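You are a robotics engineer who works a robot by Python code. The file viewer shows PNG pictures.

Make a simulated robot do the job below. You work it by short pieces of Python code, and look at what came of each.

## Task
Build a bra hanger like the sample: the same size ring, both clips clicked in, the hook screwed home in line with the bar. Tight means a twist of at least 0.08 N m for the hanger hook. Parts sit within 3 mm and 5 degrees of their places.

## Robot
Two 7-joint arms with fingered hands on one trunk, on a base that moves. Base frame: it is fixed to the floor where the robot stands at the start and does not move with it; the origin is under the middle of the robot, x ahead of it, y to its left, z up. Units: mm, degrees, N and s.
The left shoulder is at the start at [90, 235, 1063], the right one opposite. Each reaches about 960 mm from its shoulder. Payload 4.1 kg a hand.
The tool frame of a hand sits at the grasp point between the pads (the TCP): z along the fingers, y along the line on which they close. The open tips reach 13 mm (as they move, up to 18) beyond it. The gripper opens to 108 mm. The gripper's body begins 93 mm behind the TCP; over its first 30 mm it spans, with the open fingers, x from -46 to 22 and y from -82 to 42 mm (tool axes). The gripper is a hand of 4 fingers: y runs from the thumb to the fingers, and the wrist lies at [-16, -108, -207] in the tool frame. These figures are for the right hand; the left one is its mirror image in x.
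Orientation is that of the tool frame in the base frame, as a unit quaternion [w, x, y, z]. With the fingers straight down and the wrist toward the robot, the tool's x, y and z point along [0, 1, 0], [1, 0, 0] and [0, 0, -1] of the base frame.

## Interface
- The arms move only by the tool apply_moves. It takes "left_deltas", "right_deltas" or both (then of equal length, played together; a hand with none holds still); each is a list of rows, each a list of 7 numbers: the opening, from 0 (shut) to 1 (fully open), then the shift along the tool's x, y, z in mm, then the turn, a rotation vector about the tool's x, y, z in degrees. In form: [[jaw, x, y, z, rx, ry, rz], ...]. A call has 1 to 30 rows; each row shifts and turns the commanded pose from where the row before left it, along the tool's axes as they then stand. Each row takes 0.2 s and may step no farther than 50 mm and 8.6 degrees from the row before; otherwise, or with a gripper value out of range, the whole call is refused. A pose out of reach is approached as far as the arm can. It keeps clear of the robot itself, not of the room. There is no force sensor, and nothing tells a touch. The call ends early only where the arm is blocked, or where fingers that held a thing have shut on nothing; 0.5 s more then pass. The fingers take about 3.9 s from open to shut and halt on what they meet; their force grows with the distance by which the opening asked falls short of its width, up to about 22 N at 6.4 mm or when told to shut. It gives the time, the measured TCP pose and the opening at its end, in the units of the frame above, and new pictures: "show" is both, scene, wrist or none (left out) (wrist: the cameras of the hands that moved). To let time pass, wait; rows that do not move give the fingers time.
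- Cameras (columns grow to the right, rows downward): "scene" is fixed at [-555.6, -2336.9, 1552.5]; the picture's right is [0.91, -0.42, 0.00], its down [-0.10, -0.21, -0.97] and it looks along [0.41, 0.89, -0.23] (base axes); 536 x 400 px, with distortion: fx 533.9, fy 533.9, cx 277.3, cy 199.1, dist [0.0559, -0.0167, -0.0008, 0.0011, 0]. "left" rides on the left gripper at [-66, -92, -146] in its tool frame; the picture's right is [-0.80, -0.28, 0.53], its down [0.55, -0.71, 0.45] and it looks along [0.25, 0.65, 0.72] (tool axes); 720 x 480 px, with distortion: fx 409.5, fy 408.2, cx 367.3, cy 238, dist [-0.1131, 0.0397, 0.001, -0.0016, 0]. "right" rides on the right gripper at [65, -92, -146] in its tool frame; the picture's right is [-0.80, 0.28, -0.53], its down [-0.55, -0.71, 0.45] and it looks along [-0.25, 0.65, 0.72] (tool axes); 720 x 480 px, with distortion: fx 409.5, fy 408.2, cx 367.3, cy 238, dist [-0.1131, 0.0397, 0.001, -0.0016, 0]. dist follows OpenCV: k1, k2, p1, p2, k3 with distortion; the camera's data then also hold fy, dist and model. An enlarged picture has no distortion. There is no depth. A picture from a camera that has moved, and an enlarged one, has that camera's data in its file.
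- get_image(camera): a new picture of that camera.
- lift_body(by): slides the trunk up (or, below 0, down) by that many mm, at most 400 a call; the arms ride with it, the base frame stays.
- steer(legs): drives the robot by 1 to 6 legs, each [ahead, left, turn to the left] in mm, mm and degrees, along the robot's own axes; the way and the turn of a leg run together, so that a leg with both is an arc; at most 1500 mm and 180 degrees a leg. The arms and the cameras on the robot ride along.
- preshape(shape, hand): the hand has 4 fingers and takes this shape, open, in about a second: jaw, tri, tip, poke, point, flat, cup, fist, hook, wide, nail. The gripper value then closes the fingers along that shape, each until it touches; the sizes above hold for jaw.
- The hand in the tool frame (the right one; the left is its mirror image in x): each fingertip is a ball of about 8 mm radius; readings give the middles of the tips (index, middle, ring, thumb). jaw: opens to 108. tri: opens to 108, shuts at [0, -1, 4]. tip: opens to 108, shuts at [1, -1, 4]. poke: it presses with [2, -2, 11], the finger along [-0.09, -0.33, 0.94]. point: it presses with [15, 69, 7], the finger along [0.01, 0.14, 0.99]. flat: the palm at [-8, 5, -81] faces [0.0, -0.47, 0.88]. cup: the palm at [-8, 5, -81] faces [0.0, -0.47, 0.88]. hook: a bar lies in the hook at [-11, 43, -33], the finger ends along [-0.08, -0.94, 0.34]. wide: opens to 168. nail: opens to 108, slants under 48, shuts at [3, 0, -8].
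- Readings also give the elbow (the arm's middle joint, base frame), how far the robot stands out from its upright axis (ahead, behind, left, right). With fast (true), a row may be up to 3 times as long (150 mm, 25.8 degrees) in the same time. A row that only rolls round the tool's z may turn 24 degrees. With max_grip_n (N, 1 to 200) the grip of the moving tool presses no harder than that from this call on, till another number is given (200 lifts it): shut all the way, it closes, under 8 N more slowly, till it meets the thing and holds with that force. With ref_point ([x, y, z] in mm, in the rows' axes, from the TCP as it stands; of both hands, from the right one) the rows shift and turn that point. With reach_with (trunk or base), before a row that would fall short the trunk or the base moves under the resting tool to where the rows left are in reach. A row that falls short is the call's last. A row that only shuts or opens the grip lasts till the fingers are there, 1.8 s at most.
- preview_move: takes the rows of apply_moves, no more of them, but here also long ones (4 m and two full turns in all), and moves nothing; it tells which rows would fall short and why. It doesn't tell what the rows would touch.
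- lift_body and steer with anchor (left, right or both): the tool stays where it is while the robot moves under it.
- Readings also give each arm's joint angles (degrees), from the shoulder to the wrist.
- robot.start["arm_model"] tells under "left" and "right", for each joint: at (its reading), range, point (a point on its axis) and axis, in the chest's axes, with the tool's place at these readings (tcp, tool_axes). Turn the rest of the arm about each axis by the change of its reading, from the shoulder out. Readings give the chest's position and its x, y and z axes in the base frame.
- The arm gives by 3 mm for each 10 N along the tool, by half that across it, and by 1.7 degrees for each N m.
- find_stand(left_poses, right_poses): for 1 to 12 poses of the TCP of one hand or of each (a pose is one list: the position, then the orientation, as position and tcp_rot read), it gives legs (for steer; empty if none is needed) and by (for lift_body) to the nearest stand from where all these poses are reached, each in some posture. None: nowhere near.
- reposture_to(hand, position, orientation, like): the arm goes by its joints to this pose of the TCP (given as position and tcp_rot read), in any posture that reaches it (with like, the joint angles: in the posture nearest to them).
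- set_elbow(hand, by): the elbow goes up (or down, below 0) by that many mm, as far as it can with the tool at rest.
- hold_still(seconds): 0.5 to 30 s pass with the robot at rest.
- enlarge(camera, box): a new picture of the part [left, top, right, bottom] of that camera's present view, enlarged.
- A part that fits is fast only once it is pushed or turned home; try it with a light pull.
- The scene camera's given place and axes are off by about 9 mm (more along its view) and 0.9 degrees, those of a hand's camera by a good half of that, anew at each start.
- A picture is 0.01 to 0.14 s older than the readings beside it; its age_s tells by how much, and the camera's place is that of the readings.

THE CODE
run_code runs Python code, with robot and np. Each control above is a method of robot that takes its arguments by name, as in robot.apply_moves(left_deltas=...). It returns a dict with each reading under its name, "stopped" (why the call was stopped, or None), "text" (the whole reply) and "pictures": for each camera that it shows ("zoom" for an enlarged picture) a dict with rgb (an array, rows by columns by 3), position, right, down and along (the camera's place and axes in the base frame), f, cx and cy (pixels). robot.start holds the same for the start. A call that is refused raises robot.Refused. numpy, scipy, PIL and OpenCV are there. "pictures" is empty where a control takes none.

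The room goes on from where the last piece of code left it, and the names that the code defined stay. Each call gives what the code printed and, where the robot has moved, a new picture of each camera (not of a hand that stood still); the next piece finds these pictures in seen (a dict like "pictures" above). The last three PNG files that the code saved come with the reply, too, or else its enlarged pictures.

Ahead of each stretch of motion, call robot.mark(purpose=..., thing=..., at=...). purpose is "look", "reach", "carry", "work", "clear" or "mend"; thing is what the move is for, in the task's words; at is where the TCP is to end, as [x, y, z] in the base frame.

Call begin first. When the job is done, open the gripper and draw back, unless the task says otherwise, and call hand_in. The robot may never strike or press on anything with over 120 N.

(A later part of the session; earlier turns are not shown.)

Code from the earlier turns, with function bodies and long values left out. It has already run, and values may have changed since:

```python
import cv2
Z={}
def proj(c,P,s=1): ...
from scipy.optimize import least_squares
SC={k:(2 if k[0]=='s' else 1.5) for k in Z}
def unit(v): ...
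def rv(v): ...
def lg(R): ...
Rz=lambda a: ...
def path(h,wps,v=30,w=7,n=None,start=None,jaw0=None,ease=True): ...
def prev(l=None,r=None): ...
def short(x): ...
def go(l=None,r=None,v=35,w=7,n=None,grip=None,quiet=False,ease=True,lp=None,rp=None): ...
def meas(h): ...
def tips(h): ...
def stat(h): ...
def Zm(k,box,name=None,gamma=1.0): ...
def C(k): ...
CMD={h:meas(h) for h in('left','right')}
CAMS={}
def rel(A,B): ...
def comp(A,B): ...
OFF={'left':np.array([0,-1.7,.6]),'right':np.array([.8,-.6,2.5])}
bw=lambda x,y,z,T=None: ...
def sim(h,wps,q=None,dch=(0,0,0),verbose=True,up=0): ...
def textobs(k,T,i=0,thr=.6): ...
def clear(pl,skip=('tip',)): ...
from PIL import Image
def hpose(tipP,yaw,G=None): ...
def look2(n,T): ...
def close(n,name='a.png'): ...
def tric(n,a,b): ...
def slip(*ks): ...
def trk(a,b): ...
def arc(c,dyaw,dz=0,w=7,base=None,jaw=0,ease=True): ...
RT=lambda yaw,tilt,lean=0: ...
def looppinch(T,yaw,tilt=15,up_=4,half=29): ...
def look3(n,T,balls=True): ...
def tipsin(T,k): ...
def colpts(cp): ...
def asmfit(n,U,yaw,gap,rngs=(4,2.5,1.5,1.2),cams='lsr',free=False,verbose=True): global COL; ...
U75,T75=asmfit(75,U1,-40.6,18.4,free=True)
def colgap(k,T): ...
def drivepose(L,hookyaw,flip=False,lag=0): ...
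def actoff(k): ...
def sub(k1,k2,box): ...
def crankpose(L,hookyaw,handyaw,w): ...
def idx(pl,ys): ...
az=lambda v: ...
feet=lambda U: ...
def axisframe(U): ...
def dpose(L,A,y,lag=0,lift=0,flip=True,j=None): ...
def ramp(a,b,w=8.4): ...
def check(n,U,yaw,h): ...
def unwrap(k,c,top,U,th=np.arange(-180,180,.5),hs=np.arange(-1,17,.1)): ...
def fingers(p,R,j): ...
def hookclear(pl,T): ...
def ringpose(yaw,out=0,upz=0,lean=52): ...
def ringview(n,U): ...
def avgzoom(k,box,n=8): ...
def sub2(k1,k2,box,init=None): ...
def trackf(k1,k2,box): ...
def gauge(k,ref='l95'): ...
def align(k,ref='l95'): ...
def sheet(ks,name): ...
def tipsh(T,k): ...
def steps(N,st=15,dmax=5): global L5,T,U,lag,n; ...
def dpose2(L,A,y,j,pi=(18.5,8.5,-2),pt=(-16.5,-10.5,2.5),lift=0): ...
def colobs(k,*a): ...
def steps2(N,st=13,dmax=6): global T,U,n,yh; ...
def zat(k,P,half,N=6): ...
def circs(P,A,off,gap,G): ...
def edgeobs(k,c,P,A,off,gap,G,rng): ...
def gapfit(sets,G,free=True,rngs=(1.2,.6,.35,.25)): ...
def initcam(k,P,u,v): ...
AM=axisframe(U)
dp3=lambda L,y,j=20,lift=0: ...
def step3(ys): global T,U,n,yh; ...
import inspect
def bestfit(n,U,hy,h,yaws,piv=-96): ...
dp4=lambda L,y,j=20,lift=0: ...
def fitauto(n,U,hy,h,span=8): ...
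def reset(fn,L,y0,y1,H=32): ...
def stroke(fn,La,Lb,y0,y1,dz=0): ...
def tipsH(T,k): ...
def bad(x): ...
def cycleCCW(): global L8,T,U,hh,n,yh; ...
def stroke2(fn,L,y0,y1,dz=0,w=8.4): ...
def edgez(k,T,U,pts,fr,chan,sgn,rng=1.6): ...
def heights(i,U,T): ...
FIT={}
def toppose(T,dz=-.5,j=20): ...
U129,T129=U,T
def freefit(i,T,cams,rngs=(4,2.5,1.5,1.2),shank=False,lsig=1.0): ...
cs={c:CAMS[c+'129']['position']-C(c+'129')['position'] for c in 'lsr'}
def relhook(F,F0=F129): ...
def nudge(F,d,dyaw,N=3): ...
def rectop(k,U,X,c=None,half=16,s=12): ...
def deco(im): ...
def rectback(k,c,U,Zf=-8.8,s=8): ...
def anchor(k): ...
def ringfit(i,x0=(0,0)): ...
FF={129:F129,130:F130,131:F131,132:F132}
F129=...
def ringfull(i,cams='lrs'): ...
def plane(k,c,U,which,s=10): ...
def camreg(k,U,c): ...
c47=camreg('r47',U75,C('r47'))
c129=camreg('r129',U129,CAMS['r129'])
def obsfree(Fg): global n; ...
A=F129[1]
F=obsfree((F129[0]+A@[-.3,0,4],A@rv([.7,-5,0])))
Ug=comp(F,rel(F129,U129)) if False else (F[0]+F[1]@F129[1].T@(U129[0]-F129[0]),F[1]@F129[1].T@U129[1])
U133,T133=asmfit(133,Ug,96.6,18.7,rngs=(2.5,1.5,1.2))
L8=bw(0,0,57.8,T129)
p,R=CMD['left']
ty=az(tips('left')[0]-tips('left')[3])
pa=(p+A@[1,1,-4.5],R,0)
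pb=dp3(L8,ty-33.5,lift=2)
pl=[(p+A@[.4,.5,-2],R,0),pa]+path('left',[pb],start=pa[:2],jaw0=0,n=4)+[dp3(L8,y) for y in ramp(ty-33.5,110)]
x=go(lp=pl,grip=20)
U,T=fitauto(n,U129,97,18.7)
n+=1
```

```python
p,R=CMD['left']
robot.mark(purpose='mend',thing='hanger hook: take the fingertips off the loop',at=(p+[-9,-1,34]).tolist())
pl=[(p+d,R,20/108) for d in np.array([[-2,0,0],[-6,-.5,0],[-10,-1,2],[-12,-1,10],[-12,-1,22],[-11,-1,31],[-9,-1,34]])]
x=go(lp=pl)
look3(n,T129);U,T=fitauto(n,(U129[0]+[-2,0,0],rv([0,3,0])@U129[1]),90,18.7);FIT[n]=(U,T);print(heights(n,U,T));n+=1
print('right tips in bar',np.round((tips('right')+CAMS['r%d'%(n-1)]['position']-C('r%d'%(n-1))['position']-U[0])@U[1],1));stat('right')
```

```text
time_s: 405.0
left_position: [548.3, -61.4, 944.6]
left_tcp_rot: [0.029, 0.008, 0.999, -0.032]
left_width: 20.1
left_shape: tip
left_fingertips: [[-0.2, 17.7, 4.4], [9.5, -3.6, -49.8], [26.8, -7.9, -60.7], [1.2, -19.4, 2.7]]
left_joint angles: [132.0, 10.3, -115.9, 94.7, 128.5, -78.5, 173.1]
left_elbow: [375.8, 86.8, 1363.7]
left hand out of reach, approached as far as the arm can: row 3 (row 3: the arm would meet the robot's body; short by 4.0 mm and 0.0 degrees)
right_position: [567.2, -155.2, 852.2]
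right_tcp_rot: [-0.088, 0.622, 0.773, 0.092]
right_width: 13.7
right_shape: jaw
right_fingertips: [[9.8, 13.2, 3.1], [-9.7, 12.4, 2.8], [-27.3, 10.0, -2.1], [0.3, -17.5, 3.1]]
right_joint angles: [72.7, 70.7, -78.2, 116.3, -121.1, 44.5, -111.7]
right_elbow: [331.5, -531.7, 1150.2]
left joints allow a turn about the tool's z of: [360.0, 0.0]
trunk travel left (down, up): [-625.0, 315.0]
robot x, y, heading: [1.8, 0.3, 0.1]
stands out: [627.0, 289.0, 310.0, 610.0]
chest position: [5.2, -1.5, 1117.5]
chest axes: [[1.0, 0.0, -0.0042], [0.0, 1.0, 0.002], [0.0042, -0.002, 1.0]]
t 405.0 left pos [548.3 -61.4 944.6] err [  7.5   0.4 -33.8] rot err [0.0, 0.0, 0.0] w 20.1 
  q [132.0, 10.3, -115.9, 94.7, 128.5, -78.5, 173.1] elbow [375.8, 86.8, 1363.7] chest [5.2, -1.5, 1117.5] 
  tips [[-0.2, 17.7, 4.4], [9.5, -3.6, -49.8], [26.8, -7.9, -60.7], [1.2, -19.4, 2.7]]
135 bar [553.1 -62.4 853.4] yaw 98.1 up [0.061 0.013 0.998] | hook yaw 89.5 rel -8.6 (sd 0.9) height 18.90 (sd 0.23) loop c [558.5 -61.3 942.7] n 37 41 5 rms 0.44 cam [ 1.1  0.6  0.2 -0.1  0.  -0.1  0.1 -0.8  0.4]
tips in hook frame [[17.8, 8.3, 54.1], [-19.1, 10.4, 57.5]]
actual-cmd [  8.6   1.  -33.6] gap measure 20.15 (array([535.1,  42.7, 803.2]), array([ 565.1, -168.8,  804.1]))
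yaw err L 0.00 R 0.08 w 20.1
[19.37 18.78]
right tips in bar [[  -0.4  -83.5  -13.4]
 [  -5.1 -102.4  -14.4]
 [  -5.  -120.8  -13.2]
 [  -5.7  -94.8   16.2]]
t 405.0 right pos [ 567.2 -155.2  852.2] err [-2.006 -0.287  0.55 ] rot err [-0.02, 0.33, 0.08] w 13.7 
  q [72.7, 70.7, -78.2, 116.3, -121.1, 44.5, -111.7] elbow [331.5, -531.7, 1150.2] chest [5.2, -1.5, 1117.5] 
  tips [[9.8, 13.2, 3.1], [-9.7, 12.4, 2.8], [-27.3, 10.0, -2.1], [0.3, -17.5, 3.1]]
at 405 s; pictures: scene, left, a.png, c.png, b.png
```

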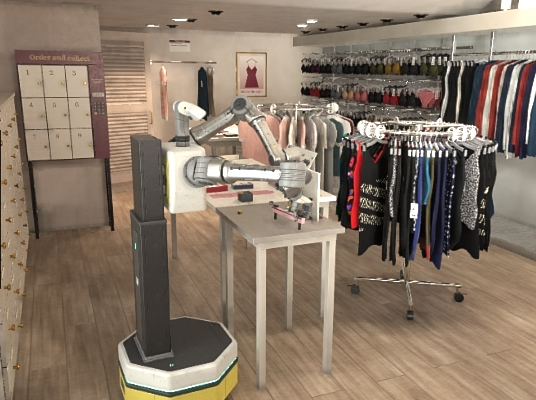

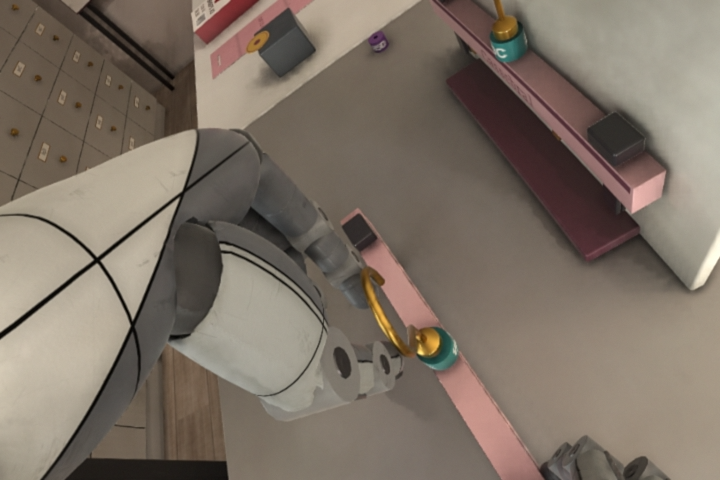

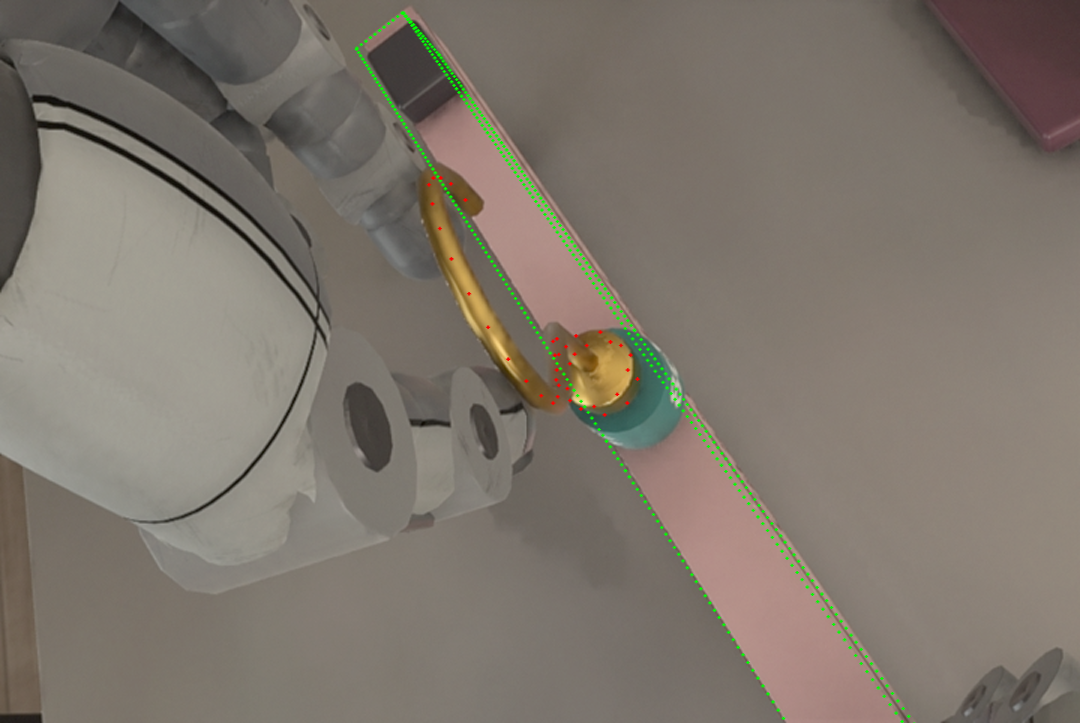

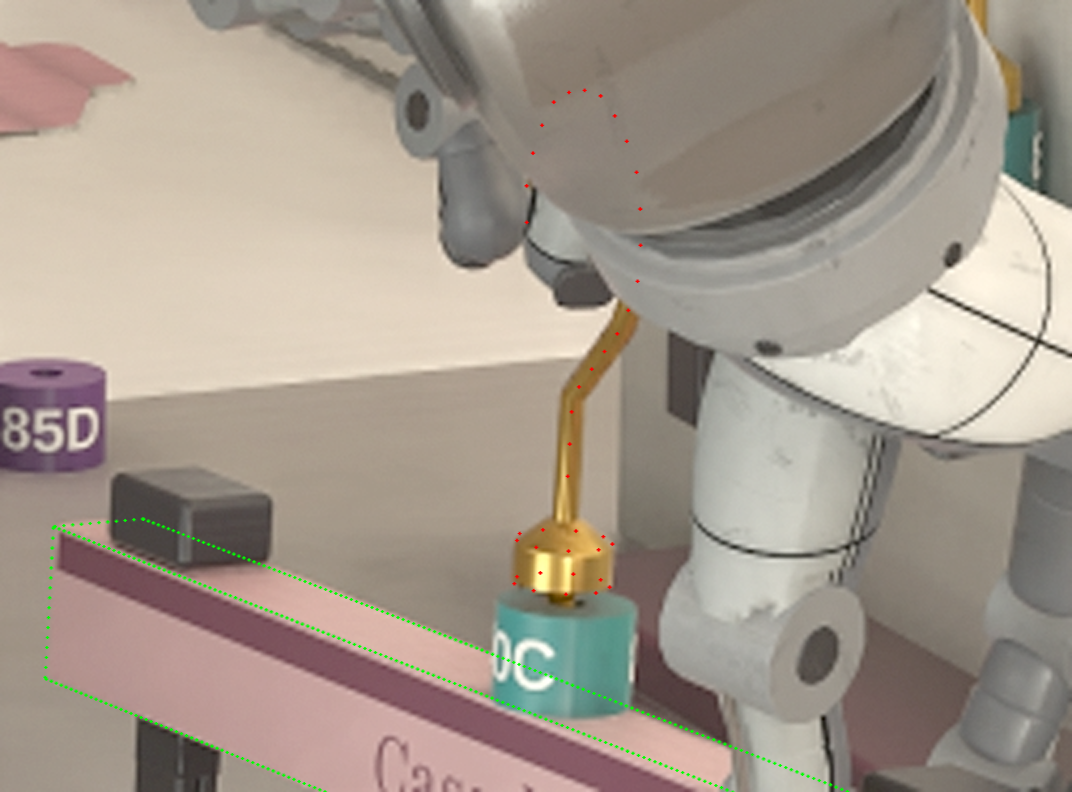

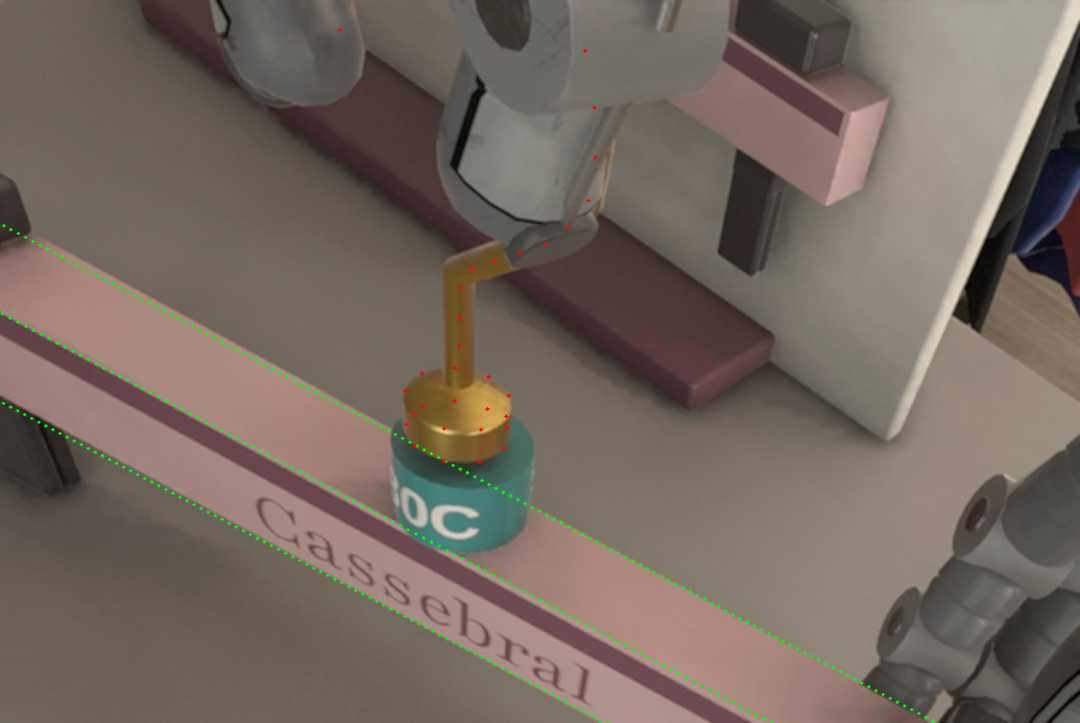

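```python
CMD['left']=meas('left');p,R=CMD['left']
Zm('sx',[150,70,350,220],'a.png');Zm('sy',[250,130,340,200],'b.png')
for d,a in (([0,0,34],0),([0,0,34],-10),([0,0,10],-5),([-3,0,10],-5),([3,0,34],0),([0,0,0],-8),([-8,0,34],-8)):
    print(d,a,short(prev(l=[(p+d,Rz(a)@R)])))
for ax in ([0,8,0],[0,-8,0],[8,0,0],[-8,0,0]):
    print(ax,short(prev(l=[(p+[-5,0,5],rv(ax)@R)])))
```

```text
[0, 0, 34] 0 every row is in reach
[0, 0, 34] -10 every row is in reach
[0, 0, 10] -5 every row is in reach
[-3, 0, 10] -5 every row is in reach
[3, 0, 34] 0 every row is in reach
[0, 0, 0] -8 every row is in reach
[-8, 0, 34] -8 every row is in reach
[0, 8, 0] every row is in reach
[0, -8, 0] left hand would fall short: row 1 (row 1: the arm would meet the robot's body; short by 7.0 mm and 8.0 degrees; another posture of the arm reaches the last pose; with reach_with the robot looks for a place from which the rows are in reach)
[8, 0, 0] left hand would fall short: row 1 (row 1: the arm would meet the robot's body; short by 7.0 mm and 8.0 degrees; another posture of the arm reaches the last pose; with reach_with the robot looks for a place from which the rows are in reach)
[-8, 0, 0] every row is in reach
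at 405 s; pictures: scene, a.png, b.png
```

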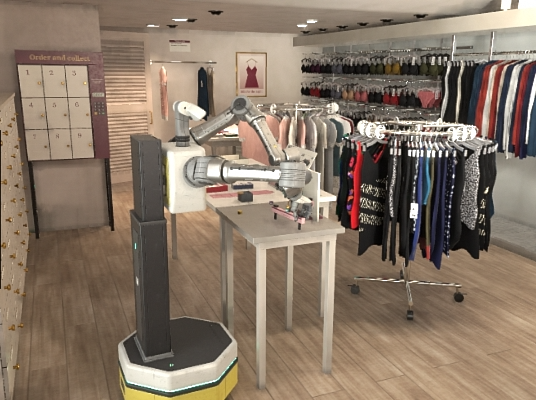

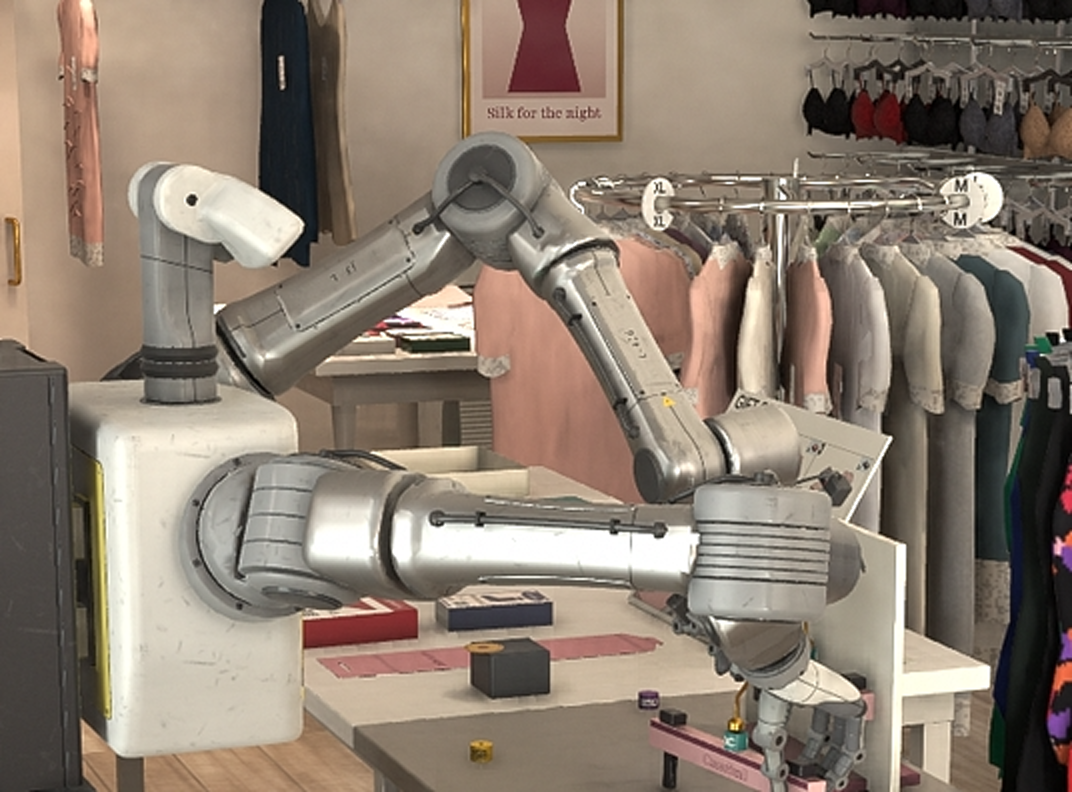

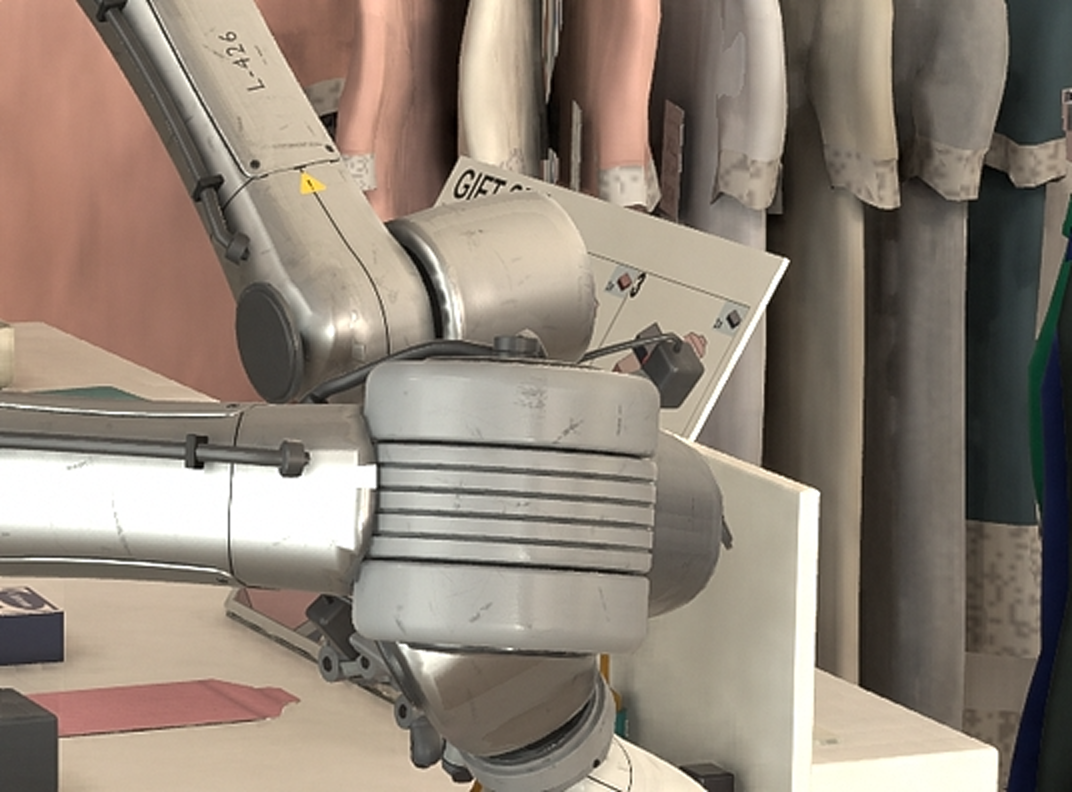

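```python
pl=[(p+d,rv([0,a,0])@R,20/108) for d,a in zip(np.array([[-2,0,0],[-5,0,.5],[-8,0,3],[-9,0,12],[-9,0,24],[-8,0,33],[-6,0,37]]),[1,2.5,3.5,3.5,3,2.5,2])]
print(short(prev(l=pl)))
x=go(lp=pl)
if bad(x): CMD['left']=meas('left')
look3(n,T129);U,T=fitauto(n,(U[0]+[-1,0,0],rv([0,-1.5,0])@U[1]),90,18.7);FIT[n]=(U,T);print(heights(n,U,T));n+=1
```

```text
every row is in reach
t 406.9 left pos [543.1 -60.6 980.8] err [ 0.8  0.8 -0.8] rot err [0.13, 0.29, -0.19] w 20.1 
  q [133.5, 12.8, -113.4, 93.3, 131.2, -83.4, 169.7] elbow [369.7, 98.6, 1380.1] chest [5.2, -1.5, 1117.5] 
  tips [[-0.2, 17.7, 4.4], [9.5, -3.6, -49.8], [26.8, -7.9, -60.7], [1.2, -19.4, 2.7]]
136 bar [553.  -62.3 853.3] yaw 98.1 up [0.062 0.019 0.998] | hook yaw 89.4 rel -8.7 (sd 0.8) height 18.81 (sd 0.21) loop c [558.5 -60.6 942.5] n 49 39 5 rms 0.44 cam [-0.3  1.1  0.5  0.  -0.  -0.1  0.3 -0.7  0.5]
tips in hook frame [[17.7, 17.3, 90.5], [-19.3, 19.2, 93.6]]
actual-cmd [ 0.5  1.9 -0.3] gap measure 20.13 (array([534.9,  42.5, 802.5]), array([ 564.9, -168.9,  804.7]))
yaw err L -0.19 R 0.08 w 20.1
[19.29 18.74]
at 407 s; pictures: scene, left, a.png, c.png, b.png
```

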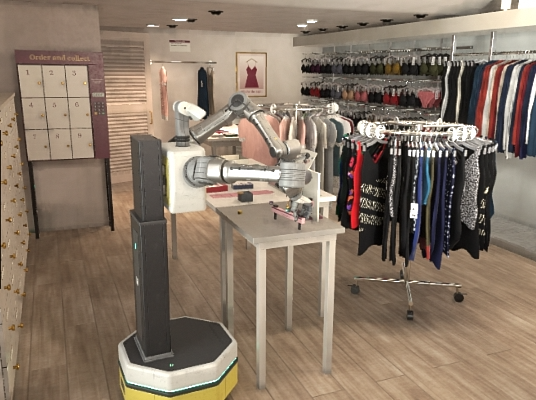

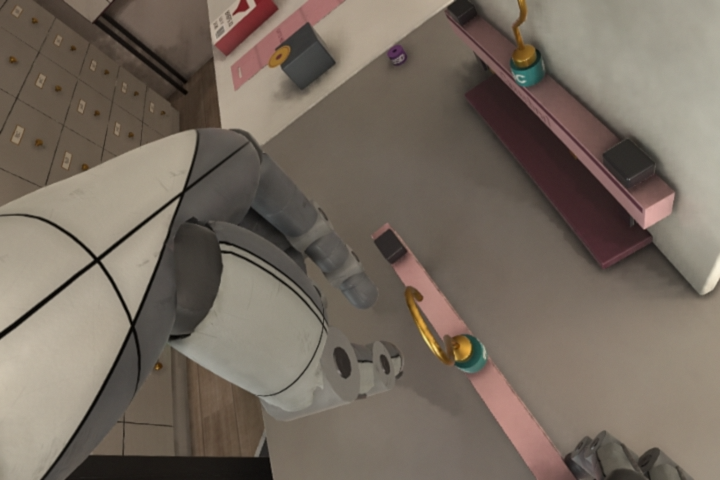

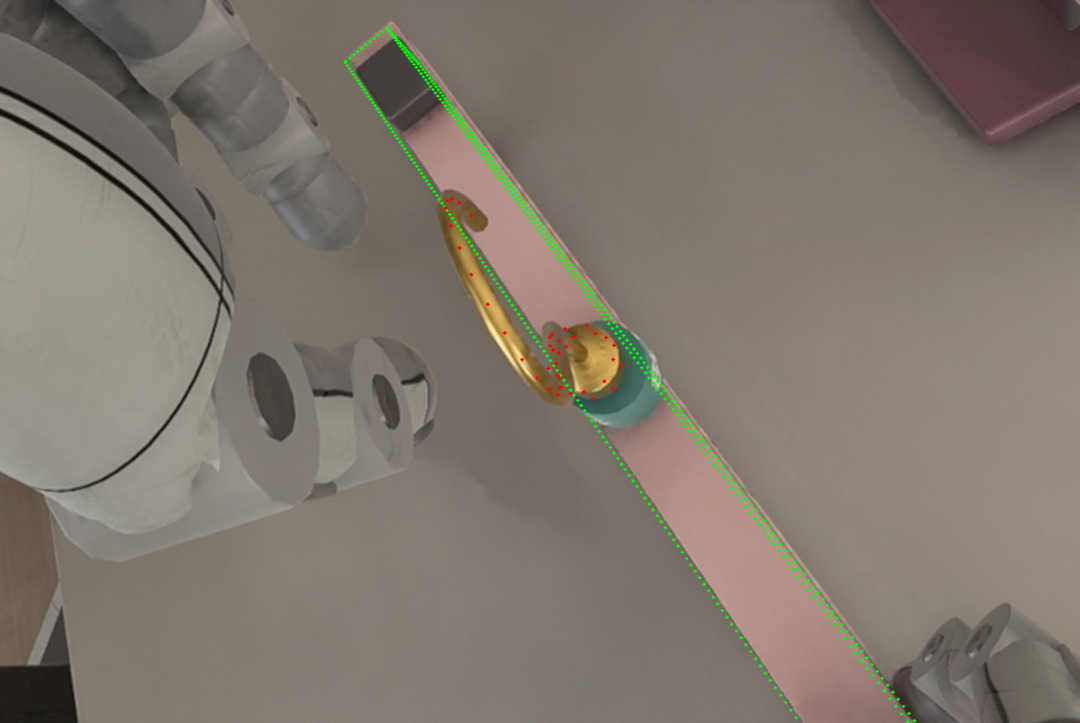

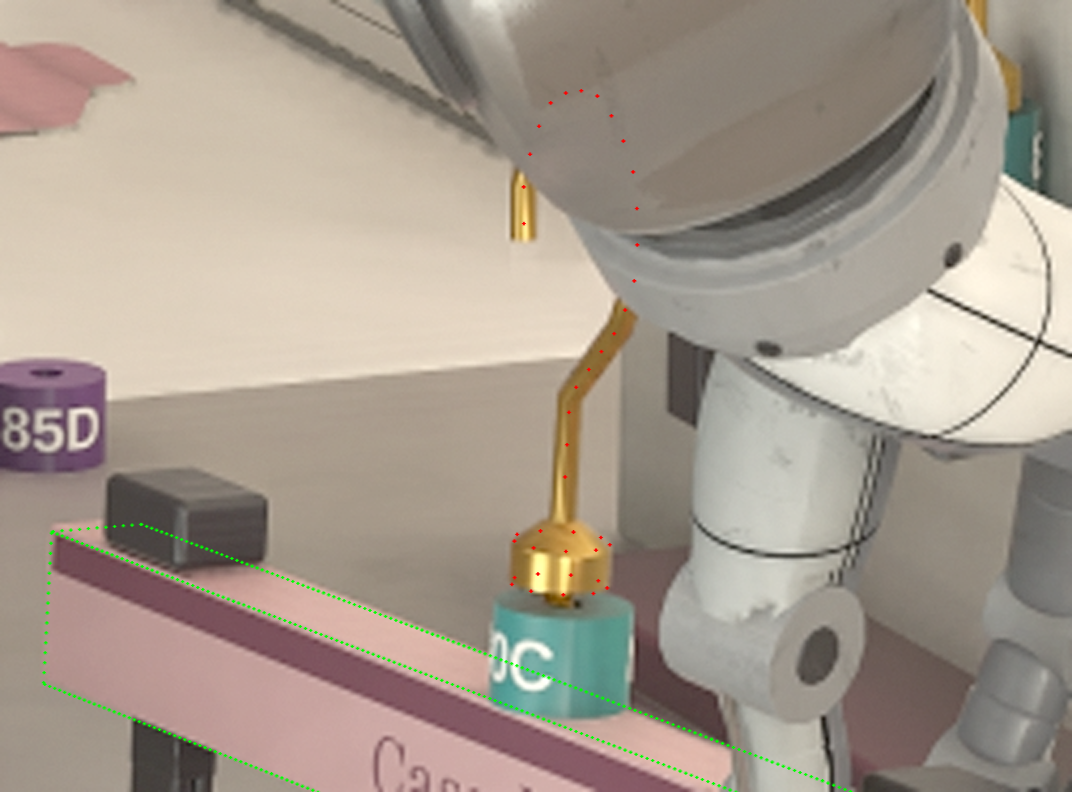

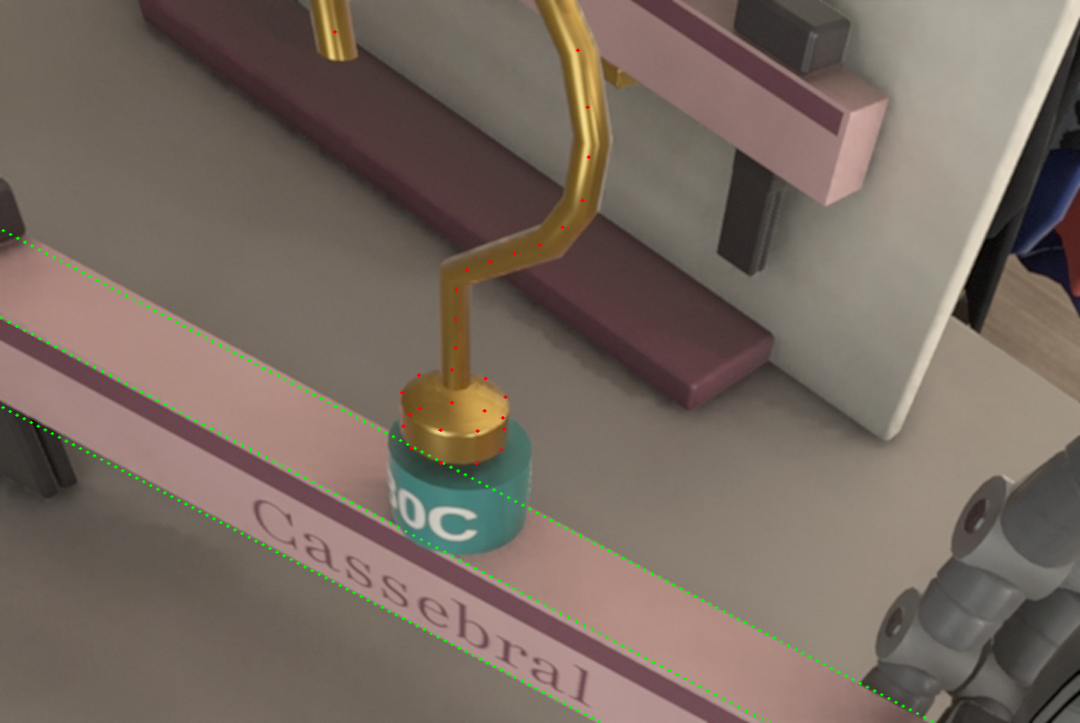

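```python
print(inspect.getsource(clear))
L8=np.array([558.5,-61.2,942.5]);AX=rv([0,0,0]);OFF['left']=np.array([0.5,1.2,-0.2])
print(az(tips('left')[0]-tips('left')[3]))
sim('left',[dp3(L8,ty-33.5) for ty in (70,44,20,0,-20,-45,-70,-120,-180,-240,-300,-360,-413)])
```

```text
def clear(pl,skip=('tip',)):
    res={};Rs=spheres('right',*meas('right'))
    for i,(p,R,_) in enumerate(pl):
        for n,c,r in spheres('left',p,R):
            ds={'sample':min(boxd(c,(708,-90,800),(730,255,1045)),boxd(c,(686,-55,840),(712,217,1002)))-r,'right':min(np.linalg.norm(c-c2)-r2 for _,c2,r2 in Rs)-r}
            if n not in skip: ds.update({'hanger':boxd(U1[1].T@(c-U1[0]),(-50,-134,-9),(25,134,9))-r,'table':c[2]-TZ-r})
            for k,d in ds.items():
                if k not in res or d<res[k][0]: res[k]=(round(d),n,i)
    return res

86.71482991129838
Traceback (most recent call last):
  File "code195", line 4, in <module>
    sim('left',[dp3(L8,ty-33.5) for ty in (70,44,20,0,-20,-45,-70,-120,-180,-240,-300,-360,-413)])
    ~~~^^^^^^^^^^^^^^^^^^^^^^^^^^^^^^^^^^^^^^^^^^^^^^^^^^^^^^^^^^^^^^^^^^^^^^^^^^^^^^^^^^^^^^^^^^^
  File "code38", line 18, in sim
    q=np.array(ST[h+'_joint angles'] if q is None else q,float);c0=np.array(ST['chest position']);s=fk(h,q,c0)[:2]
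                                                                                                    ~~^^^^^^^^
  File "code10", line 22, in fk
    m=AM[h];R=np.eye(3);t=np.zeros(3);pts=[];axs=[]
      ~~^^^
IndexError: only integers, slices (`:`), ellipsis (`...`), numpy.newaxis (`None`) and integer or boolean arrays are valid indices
at 407 s; pictures: none, as the robot has not moved
```

```python
AMold=AM
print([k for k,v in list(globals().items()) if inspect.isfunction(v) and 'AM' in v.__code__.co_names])
AM=robot.start['arm_model']
sim('left',[dp3(L8,ty-33.5) for ty in (70,44,20,0,-20,-45,-70,-120,-180,-240,-300,-360,-413)])
print(clear([dp3(L8,ty-33.5) for ty in np.arange(75,-420,-10)]))
AX=rv([0,-4.5,0]);print(clear([dp3(np.array([553.5,-62.6,939.]),ty-33.5) for ty in np.arange(-45,-420,-10)]));AX=rv([0,0,0])
```

```text
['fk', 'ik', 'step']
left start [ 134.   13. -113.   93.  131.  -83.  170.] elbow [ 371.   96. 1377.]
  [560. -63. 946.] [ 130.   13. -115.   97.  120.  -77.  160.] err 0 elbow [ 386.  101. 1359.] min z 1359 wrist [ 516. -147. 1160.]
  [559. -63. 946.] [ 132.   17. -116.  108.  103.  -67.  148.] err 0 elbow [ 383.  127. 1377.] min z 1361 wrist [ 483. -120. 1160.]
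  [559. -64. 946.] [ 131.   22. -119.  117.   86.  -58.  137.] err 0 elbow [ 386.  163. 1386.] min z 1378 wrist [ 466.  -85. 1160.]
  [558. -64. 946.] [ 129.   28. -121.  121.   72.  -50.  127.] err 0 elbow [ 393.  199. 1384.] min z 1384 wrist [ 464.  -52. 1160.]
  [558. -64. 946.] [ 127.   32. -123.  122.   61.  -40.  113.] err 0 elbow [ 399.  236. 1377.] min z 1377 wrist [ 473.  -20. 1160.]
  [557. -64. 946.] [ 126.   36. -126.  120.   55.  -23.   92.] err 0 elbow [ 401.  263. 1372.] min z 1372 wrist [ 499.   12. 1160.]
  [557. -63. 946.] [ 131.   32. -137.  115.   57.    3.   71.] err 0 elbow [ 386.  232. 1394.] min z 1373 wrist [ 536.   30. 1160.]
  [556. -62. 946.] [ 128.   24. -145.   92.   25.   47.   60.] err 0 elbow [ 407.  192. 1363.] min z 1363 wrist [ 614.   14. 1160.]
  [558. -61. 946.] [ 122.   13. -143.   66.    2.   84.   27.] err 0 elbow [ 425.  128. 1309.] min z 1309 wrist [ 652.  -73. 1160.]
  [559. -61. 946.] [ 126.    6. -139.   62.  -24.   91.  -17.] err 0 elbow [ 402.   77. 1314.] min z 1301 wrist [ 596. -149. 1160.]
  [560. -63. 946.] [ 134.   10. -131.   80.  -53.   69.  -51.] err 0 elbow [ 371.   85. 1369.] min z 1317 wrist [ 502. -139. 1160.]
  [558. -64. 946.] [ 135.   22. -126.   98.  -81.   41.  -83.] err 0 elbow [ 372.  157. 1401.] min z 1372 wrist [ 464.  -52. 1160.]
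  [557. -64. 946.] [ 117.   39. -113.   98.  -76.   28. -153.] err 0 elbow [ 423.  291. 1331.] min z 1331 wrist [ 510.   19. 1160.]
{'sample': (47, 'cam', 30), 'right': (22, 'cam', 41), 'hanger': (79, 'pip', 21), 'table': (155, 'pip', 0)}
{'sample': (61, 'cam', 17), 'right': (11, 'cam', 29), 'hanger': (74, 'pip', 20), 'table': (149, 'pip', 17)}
at 407 s; pictures: none, as the robot has not moved
```

```python
dp5=lambda L,y,j=20,lift=0:dp4(L+lift*np.array([.05,.01,0]),y-180,j,lift)
pl=path('left',[dp5(L8,86,lift=34)],w=8)+[dp5(L8,79,lift=29),dp5(L8,76,lift=21),dp5(L8,76,lift=11),dp5(L8,78,lift=3),dp5(L8,82)]
print(hookclear(pl,T),short(prev(l=pl+[dp5(L8,107)])),[round(az(a[1][:,1])) for a in pl])
robot.mark(purpose='mend',thing='hanger hook: feel where its thread starts',at=pl[-1][0].tolist())
x=go(lp=pl)
if bad(x): CMD['left']=meas('left')
look3(n,T);U,T=fitauto(n,U,90,18.7);t=tipsH(T,'l%d'%n);n+=1
if not bad(x) and t[0,1]<-7 and t[1,1]>8 and abs(t[:,0].mean())<4:
    x=go(lp=[dp5(L8,y) for y in ramp(82,106,6)])
    if bad(x): CMD['left']=meas('left')
    look3(n,T);U,T=fitauto(n,U,100,18.7);print(heights(n,U,T));n+=1
```

```text
[(12, 'itip'), (9, 'itip'), (7, 'itip'), (7, 'itip'), (8, 'itip'), (8, 'itip'), (6, 'itip'), (2, 'itip'), (3, 'itip'), (4, 'itip'), (3, 'itip')] every row is in reach [86, 79, 72, 65, 58, 55, 48, 45, 45, 47, 51]
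t 409.6 left pos [555.8 -59.3 945.2] err [-1.304  1.734 -1.222] rot err [-0.15, 0.39, 0.09] w 20.1 
  q [131.7, 17.0, -115.8, 108.1, 106.2, -68.9, 150.9] elbow [380.9, 126.8, 1378.6] chest [5.2, -3.0, 1119.6] 
  tips [[-0.2, 17.7, 4.4], [9.5, -3.6, -49.8], [26.8, -7.9, -60.7], [1.2, -19.4, 2.7]]
137 bar [553.5 -61.9 853.2] yaw 98.3 up [0.04  0.004 0.999] | hook yaw 89.2 rel -9.1 (sd 0.8) height 19.00 (sd 0.21) loop c [557.2 -61.6 942.7] n 63 41 5 rms 0.99 cam [-0.6 -0.3  0.2 -0.   0.   0.   1.5  0.2 -0.7]
tips in hook frame [[15.4, -9.1, 55.3], [-12.6, 15.1, 58.5]]
actual-cmd [-1.9  1.4 -1. ] gap measure 20.40 (array([536.1,  43.6, 803.7]), array([ 567. , -167.8,  803.3]))
yaw err L 0.09 R 0.08 w 20.1
t 411.1 left pos [557.7 -61.9 946.4] err [ 1.074 -0.383 -0.022] rot err [0.1, 0.27, 0.22] w 20.1 
  q [130.0, 12.7, -114.3, 96.8, 121.0, -78.4, 161.7] elbow [381.1, 103.2, 1359.3] chest [5.3, -3.2, 1119.6] 
  tips [[-0.2, 17.7, 4.4], [9.5, -3.6, -49.8], [26.8, -7.9, -60.7], [1.2, -19.4, 2.7]]
138 bar [551.9 -61.3 853.4] yaw 98.4 up [0.097 0.049 0.994] | hook yaw 102.5 rel 4.0 (sd 0.9) height 18.25 (sd 0.28) loop c [560.5 -57.  941.7] n 52 36 5 rms 1.22 cam [ 4.3 -0.8 -0.5 -0.1  0.  -0.1  0.   0.3  1.6]
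tips in hook frame [[9.4, -8.5, 57.6], [-22.7, 10.0, 58.9]]
actual-cmd [ 5.4 -1.2 -0.5] gap measure 20.10 (array([531.4,  41.9, 800.2]), array([ 562.7, -169.3,  807.5]))
yaw err L 0.22 R 0.08 w 20.1
[19.31 18.4 ]
at 411 s; pictures: scene, left, a.png, c.png, b.png
```

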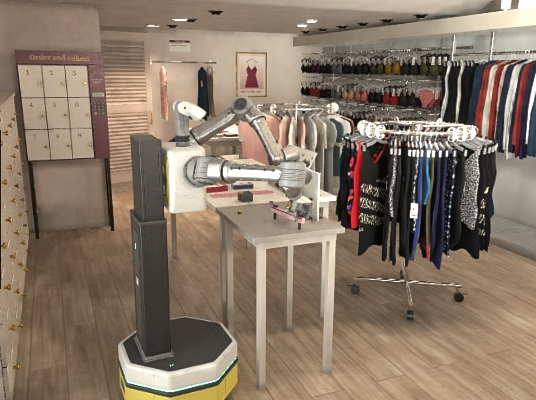

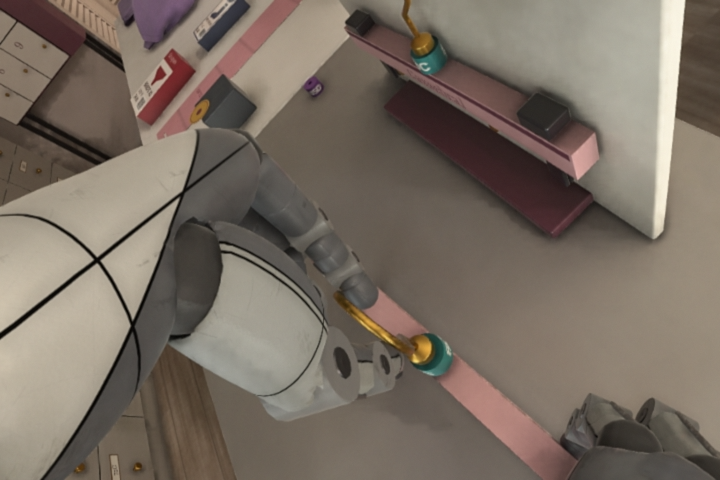

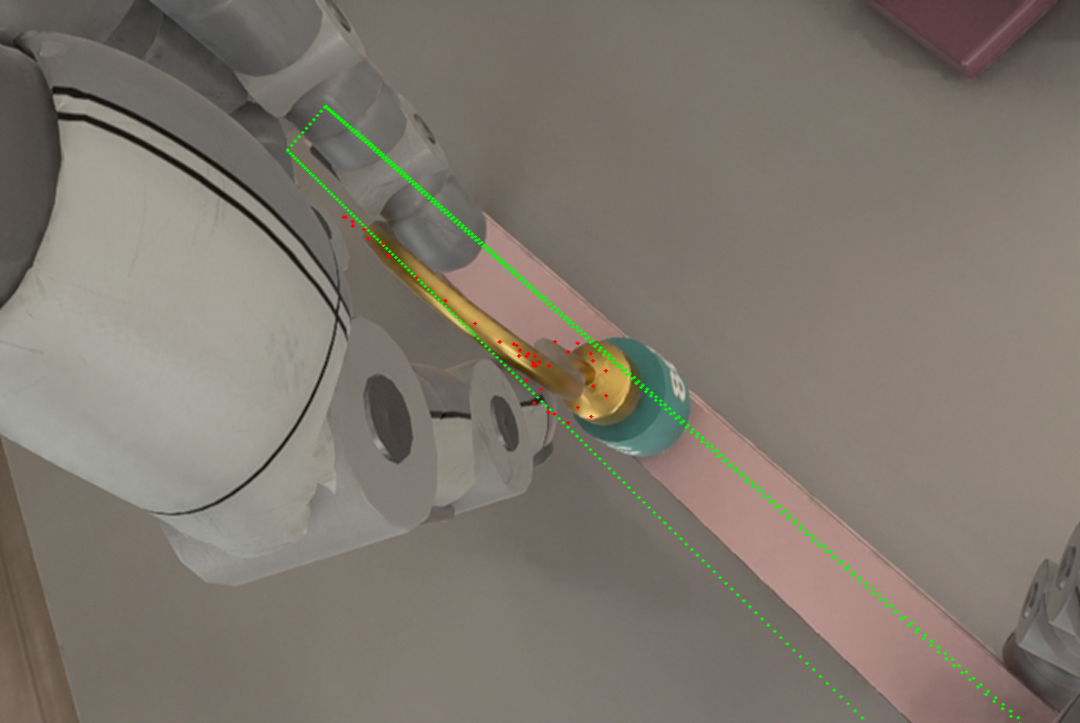

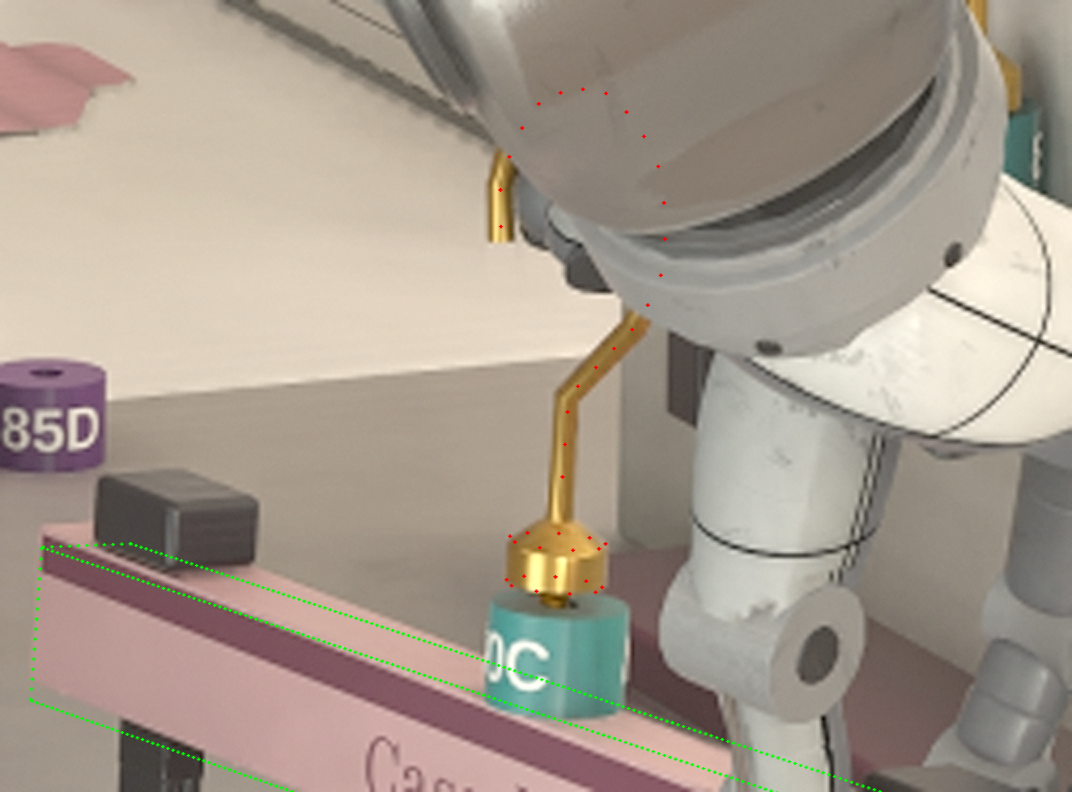

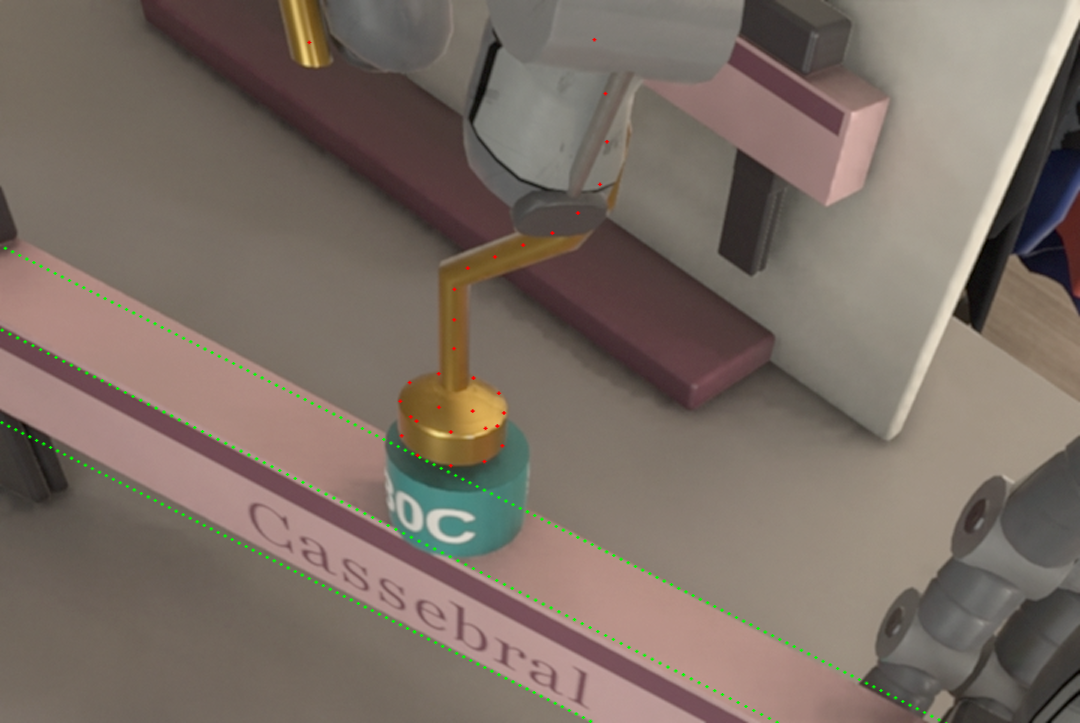

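```python
U136=FIT[136][0]
Ug=(U136[0]+[-.4,0,0],rv([.6,0.2,0.3])@U136[1])
for cams in ('sr','lsr'):
    U,T=asmfit(138,Ug,103,18.8,rngs=(1.5,1.2,1),cams=cams,verbose=2)
print(heights(138,U,T),feet(U));tipsin(T,'l138')
```

```text
138 bar [552.3 -61.8 853.2] yaw 99.0 up [0.064 0.011 0.998] | hook yaw 100.9 rel 1.9 (sd 1.0) height 19.02 (sd 0.22) loop c [558.  -60.8 942.6] n 25 39 5 rms 0.51 cam [-0.1  0.  -0.   0.6 -0.2  0.5]
138 bar [551.8 -61.5 853.3] yaw 98.5 up [0.094 0.045 0.994] | hook yaw 102.5 rel 3.9 (sd 0.9) height 18.40 (sd 0.28) loop c [560.2 -57.4 941.8] n 53 36 5 rms 1.19 cam [ 3.8 -0.4 -0.2 -0.1  0.  -0.1 -0.   0.   1.6]
[19.35 18.46] (array([531.3,  41.8, 800.5]), array([ 563. , -169.3,  807.1]))
tips in hook frame [[10.3, -8.5, 57.7], [-21.9, 10.1, 59.2]]
at 411 s; pictures: a.png, c.png, b.png
```

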